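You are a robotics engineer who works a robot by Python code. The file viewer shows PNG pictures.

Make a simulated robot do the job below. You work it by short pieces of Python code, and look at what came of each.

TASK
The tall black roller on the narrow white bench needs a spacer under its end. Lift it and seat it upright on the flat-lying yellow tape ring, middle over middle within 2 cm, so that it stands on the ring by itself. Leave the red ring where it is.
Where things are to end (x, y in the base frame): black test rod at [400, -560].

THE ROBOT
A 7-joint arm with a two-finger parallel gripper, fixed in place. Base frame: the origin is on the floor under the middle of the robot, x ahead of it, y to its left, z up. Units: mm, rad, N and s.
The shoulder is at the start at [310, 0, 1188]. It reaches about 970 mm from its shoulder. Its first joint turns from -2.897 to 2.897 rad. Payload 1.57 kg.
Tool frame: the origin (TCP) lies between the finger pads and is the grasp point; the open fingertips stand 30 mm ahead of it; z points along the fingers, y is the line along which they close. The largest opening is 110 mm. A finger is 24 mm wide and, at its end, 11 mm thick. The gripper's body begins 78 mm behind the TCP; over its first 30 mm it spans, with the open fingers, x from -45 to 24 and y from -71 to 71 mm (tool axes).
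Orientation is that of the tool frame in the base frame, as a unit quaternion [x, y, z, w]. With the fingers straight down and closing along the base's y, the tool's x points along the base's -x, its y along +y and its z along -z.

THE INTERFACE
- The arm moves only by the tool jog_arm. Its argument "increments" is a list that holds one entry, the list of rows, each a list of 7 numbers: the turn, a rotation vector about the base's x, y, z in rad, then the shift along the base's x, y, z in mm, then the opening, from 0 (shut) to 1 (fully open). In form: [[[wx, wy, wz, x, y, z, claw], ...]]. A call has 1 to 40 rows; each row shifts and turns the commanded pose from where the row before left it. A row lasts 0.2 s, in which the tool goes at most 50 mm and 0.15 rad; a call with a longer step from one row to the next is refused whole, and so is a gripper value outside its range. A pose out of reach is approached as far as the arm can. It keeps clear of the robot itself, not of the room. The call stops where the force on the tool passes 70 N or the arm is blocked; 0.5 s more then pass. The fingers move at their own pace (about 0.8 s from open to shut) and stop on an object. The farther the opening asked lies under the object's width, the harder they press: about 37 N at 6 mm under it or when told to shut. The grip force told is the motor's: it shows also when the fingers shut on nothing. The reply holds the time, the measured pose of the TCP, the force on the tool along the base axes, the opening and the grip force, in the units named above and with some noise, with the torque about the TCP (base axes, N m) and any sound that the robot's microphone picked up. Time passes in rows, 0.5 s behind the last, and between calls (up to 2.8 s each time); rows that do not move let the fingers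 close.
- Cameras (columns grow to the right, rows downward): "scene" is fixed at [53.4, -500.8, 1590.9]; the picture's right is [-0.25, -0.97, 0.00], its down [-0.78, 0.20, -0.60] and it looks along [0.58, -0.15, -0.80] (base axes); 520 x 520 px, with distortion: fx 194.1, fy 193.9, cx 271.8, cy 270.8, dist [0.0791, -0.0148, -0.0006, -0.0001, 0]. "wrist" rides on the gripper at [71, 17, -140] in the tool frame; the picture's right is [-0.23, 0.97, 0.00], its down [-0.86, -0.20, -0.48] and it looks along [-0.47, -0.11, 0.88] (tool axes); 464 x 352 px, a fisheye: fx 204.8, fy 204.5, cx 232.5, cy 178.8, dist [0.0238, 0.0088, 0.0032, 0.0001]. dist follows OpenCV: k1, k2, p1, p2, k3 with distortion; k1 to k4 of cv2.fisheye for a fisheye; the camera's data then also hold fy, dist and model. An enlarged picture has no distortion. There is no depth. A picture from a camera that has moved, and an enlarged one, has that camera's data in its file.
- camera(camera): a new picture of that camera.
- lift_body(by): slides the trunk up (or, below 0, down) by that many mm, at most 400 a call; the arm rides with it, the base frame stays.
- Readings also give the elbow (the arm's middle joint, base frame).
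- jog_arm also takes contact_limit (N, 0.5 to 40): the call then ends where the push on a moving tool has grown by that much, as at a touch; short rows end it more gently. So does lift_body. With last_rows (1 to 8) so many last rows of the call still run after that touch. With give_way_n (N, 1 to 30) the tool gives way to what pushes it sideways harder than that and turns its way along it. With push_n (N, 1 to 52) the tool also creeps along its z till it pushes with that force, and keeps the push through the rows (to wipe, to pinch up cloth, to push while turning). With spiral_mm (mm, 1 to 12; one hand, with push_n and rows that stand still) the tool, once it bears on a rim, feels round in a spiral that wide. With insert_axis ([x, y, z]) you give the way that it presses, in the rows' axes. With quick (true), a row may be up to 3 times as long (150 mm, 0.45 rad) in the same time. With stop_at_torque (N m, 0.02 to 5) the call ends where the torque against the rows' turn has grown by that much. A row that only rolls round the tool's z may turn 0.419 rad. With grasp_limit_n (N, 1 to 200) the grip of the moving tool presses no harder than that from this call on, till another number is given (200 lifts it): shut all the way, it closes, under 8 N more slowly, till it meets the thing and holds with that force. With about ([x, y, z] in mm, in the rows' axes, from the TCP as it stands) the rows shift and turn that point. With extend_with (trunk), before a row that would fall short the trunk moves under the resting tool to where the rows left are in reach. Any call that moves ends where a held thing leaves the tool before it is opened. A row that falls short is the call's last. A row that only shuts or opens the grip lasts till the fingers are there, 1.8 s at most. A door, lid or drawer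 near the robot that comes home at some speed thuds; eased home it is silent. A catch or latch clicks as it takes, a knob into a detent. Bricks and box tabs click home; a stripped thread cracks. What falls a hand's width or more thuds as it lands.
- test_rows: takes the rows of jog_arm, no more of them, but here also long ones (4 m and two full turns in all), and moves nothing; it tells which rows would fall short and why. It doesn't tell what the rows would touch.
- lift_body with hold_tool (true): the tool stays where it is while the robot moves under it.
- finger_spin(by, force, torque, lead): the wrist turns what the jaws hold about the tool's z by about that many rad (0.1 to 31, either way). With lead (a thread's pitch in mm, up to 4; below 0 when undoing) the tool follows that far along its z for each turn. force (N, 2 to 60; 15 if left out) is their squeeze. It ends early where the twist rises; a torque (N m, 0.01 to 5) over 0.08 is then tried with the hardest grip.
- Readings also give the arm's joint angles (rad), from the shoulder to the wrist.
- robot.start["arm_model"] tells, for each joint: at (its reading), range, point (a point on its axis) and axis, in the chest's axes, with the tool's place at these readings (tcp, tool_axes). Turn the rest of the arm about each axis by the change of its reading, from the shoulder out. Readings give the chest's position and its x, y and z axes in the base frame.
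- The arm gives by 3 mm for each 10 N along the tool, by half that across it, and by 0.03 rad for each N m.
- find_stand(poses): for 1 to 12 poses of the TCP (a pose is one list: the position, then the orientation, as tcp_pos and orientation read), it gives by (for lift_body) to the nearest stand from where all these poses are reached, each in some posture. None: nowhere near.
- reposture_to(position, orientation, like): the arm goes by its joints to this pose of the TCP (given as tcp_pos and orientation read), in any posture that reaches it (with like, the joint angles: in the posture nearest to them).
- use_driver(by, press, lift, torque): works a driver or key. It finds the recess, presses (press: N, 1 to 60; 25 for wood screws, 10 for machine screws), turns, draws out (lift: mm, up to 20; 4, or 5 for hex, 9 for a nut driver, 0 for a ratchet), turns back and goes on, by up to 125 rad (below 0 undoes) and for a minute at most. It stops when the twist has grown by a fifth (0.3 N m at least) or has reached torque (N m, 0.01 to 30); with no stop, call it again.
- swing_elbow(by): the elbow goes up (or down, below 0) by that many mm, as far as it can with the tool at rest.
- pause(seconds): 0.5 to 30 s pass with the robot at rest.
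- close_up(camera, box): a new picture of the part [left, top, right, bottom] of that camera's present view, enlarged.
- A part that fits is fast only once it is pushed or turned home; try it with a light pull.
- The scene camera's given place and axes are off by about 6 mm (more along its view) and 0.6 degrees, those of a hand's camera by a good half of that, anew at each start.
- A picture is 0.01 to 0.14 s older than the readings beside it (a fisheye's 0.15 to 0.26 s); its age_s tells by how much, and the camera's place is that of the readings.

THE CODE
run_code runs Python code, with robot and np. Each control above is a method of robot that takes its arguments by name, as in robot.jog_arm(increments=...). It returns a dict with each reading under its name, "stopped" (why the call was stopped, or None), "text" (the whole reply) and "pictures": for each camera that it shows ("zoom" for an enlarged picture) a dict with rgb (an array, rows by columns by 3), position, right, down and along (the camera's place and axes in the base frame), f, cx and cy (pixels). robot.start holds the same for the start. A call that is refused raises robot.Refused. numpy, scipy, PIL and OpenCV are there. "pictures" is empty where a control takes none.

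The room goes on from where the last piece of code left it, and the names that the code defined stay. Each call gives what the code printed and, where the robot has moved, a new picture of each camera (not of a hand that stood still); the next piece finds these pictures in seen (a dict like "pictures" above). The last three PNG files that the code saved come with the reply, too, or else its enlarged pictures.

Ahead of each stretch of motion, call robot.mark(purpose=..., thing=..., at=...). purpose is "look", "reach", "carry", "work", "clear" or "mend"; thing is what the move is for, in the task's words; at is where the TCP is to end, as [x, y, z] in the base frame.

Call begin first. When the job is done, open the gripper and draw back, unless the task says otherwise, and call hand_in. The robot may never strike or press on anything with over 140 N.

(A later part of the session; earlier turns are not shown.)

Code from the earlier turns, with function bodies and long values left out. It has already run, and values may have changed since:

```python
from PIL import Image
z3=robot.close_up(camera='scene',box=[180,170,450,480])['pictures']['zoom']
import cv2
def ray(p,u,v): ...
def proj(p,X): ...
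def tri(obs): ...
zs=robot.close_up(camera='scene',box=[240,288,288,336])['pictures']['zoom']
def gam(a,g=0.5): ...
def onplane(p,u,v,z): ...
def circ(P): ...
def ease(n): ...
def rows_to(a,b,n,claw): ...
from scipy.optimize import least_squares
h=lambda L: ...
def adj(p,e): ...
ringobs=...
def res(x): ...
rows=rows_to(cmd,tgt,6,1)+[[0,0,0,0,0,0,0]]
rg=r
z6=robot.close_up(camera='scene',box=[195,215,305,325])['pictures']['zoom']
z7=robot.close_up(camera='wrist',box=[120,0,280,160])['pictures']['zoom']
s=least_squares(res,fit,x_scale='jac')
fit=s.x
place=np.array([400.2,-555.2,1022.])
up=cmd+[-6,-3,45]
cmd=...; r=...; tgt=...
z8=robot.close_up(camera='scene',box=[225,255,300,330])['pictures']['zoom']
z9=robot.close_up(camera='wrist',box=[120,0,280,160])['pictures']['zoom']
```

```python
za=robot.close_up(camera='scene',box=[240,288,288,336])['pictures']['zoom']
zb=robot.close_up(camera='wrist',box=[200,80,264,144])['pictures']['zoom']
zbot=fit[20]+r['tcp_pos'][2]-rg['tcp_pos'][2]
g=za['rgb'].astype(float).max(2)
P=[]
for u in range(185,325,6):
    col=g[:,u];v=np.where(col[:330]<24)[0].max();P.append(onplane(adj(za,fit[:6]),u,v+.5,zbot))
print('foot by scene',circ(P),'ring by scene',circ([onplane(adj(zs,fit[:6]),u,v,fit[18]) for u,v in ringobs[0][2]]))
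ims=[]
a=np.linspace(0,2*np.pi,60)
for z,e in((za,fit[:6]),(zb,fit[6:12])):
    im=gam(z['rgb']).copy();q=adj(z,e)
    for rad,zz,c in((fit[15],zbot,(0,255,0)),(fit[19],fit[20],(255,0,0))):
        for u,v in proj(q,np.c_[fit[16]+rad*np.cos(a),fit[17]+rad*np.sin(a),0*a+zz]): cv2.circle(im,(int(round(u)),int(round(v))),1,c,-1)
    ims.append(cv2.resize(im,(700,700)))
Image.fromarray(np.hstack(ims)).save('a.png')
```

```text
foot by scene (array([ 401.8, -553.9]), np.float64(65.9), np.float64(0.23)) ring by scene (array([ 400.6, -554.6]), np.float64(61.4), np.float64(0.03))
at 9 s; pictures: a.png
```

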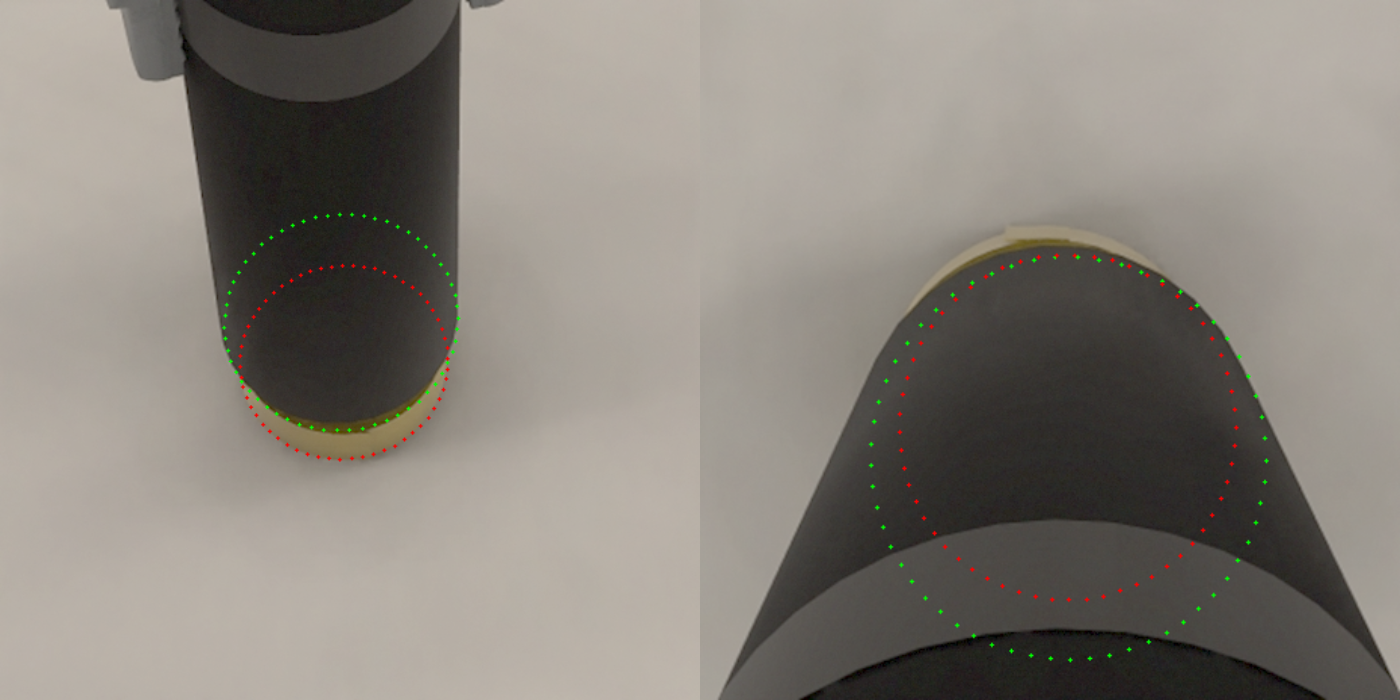

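```python
robot.mark(purpose='carry',thing='tall black roller onto the yellow tape ring',at=[397,-556,1022])
rows=[[0,0,0,-1.2,-.5,-3.5,0],[0,0,0,-1.2,-.5,-3.5,0]]+[[0,0,0,0,0,-1,0]]*10
r=robot.jog_arm(increments=[rows],contact_limit=3.5)
print(r['text'])
za=robot.close_up(camera='scene',box=[240,288,288,336])['pictures']['zoom']
zb=robot.close_up(camera='wrist',box=[200,80,264,144])['pictures']['zoom']
im=gam(za['rgb']).copy();q=adj(za,fit[:6])
for rad,zz,c in((fit[15],fit[18],(0,255,0)),(fit[19],fit[20],(255,0,0))):
    for u,v in proj(q,np.c_[fit[16]+rad*np.cos(a),fit[17]+rad*np.sin(a),0*a+zz]): cv2.circle(im,(int(round(u)),int(round(v))),1,c,-1)
Image.fromarray(np.hstack([cv2.resize(im,(700,700)),cv2.resize(gam(zb['rgb']),(700,700))])).save('a.png')
```

```text
time: 11.2
tcp_pos: [396.1, -555.9, 1025.4]
orientation: [0.001, 1.0, 0.001, 0.0]
wrist_force: [0.6, 0.0, -0.4]
wrist_torque: [-0.03, -0.04, 0.03]
gripper_width: 69.6
grasp_force: 36.8
joint angles: [0.686, 1.763, 1.569, 1.552, -1.763, -1.576, -2.238]
elbow: [576.8, -266.9, 1259.7]
joints allow a turn about the tool's z of: [5.236, -0.698]
trunk travel left (down, up): [-363.0, 247.0]
chest position: [310.9, -1.2, 1187.0]
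chest axes: [[1.0, 0.0, -0.0005], [0.0, 1.0, 0.0009], [0.0005, -0.0009, 1.0]]
stopped in row 6: the force on the tool changed by as much as was asked; the commanded pose now lies on the row's line, as far along as the tool got
at 11 s; pictures: scene, wrist, a.png
```

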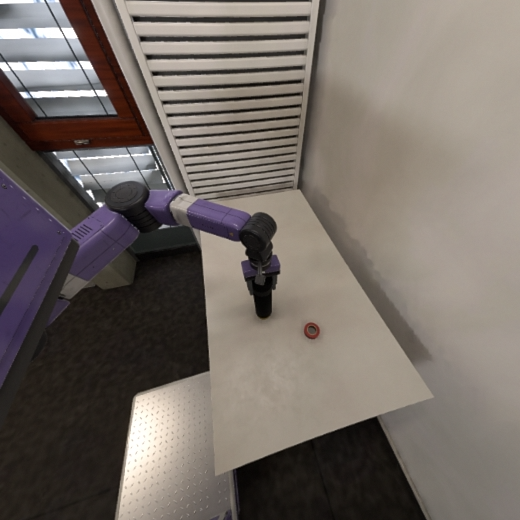

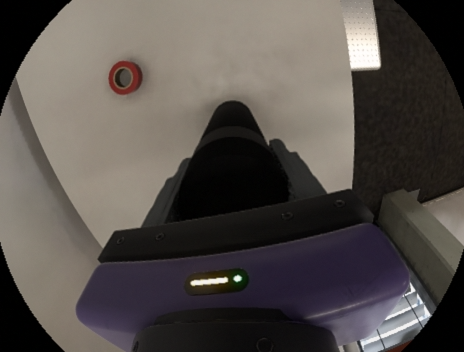

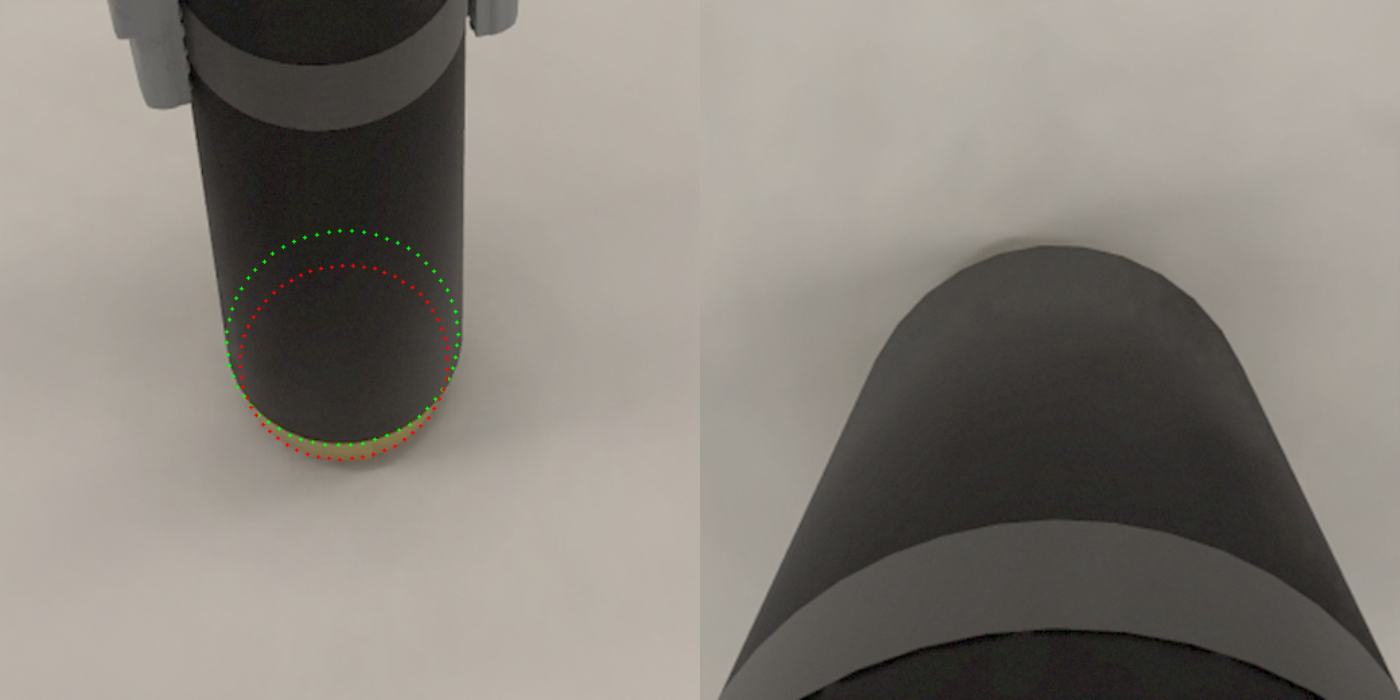

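```python
p0=np.array(r['tcp_pos']);tgt=p0+[0,0,150]
rows=[[0,0,0,0,0,0,1]]+rows_to(p0,tgt,7,1)
t=robot.test_rows(increments=[rows])['text'];print(t)
if t.startswith('every row'):
    robot.mark(purpose='clear',thing='tall black roller',at=tgt.tolist())
    r=robot.jog_arm(increments=[rows]);print(r['text'])
    za=robot.close_up(camera='scene',box=[215,235,305,325])['pictures']['zoom']
    zb=robot.close_up(camera='wrist',box=[110,30,290,210])['pictures']['zoom']
    Image.fromarray(np.hstack([cv2.resize(gam(za['rgb']),(780,780)),cv2.resize(gam(zb['rgb']),(780,780))])).save('a.png')
    zc=robot.close_up(camera='scene',box=[180,170,450,480])['pictures']['zoom']
    Image.fromarray(np.hstack([z3['rgb'],zc['rgb']])).save('b.png')
    zd=robot.close_up(camera='scene',box=[240,288,288,336])['pictures']['zoom'];g=zd['rgb'].astype(float).max(2)
    print('foot',circ([onplane(adj(zd,fit[:6]),u,np.where(g[:335,u]<24)[0].max()+.5,fit[18]+1) for u in range(180,330,6)]))
```

```text
every row is in reach
time: 13.4
tcp_pos: [396.4, -556.4, 1176.0]
orientation: [0.001, 1.0, 0.001, -0.001]
wrist_force: [-0.2, -0.7, 0.0]
wrist_torque: [0.04, -0.01, -0.03]
gripper_width: 109.4
grasp_force: 0.0
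joint angles: [0.731, 1.95, 1.414, 1.356, -1.92, -1.792, -2.155]
elbow: [547.2, -263.3, 1334.4]
joints allow a turn about the tool's z of: [5.061, -0.873]
trunk travel left (down, up): [-363.0, 247.0]
chest position: [310.8, -1.1, 1186.3]
chest axes: [[1.0, 0.0, -0.0004], [0.0, 1.0, 0.0008], [0.0004, -0.0008, 1.0]]
foot (array([ 401. , -555.1]), np.float64(67.8), np.float64(0.12))
at 13 s; pictures: scene, wrist, a.png, b.png
```

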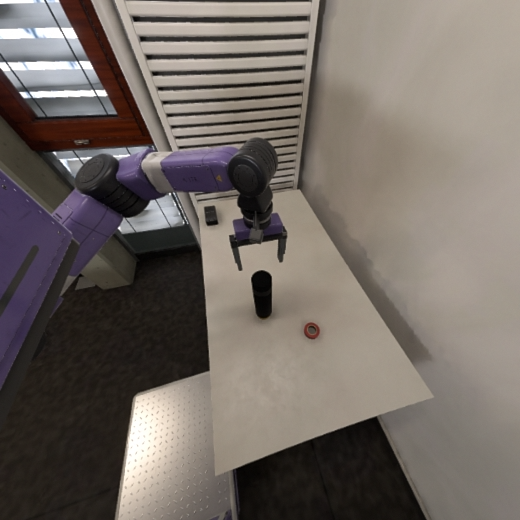

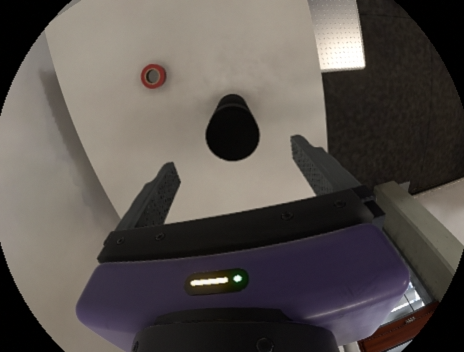

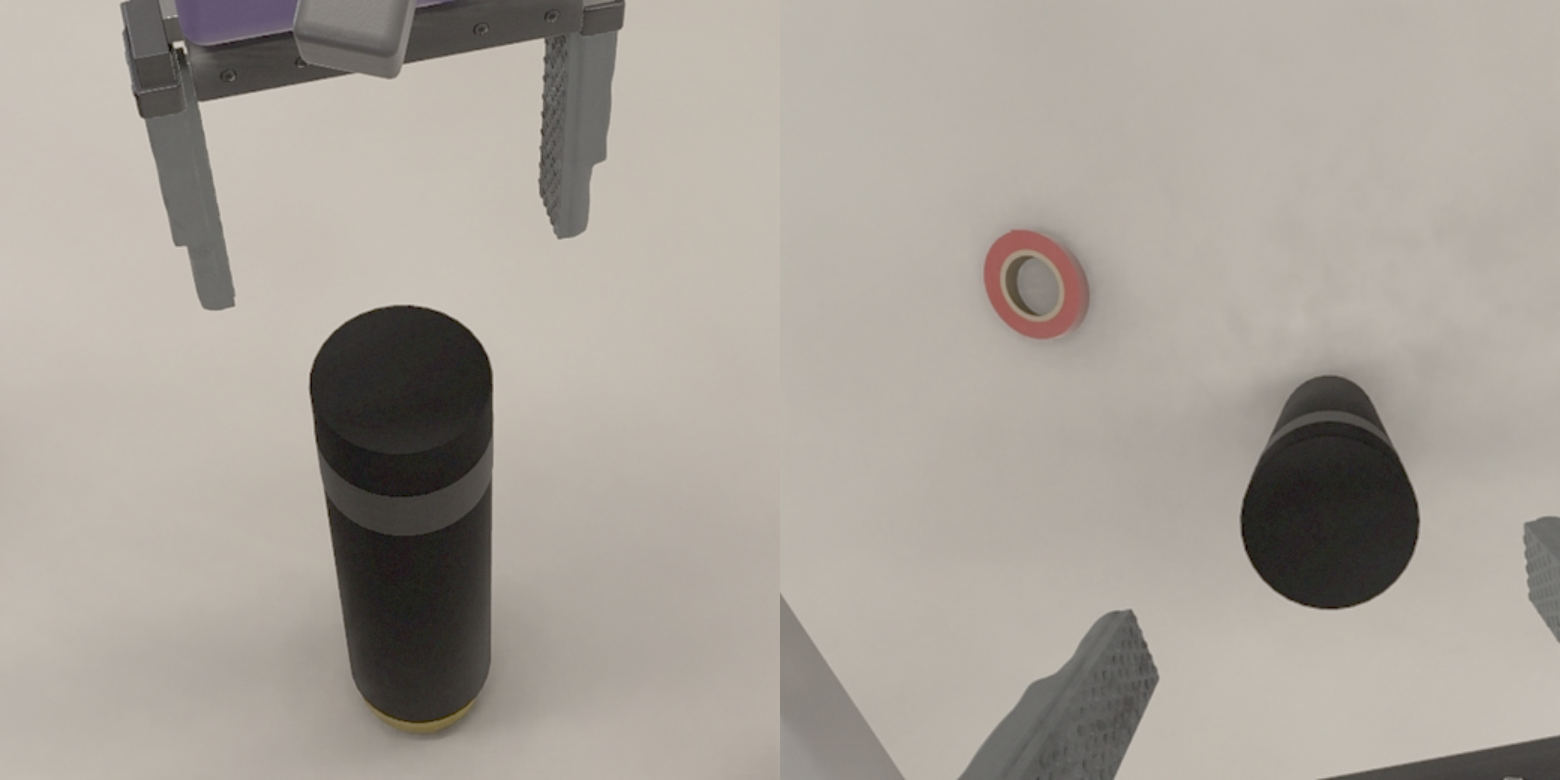

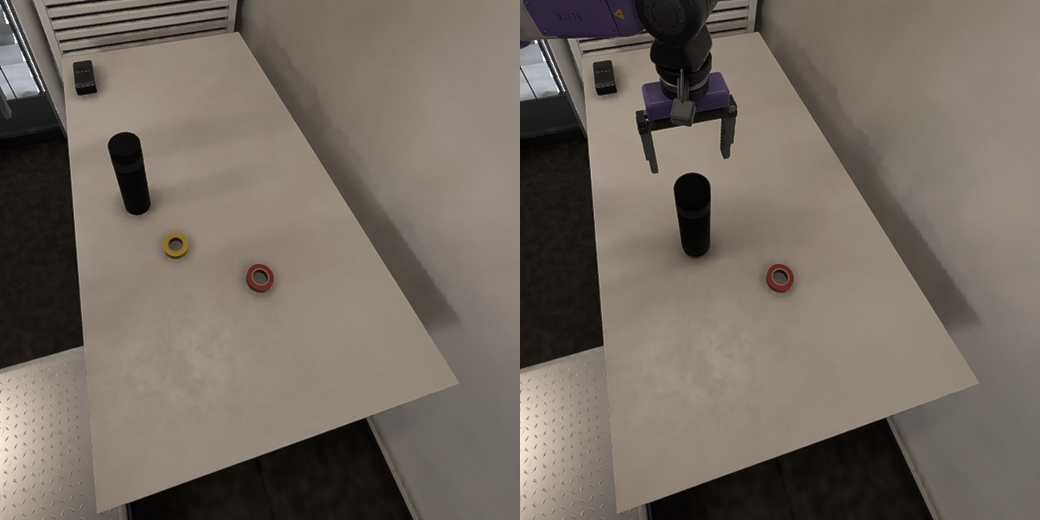

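Request:
hand_in()

```text
Handed in.
```

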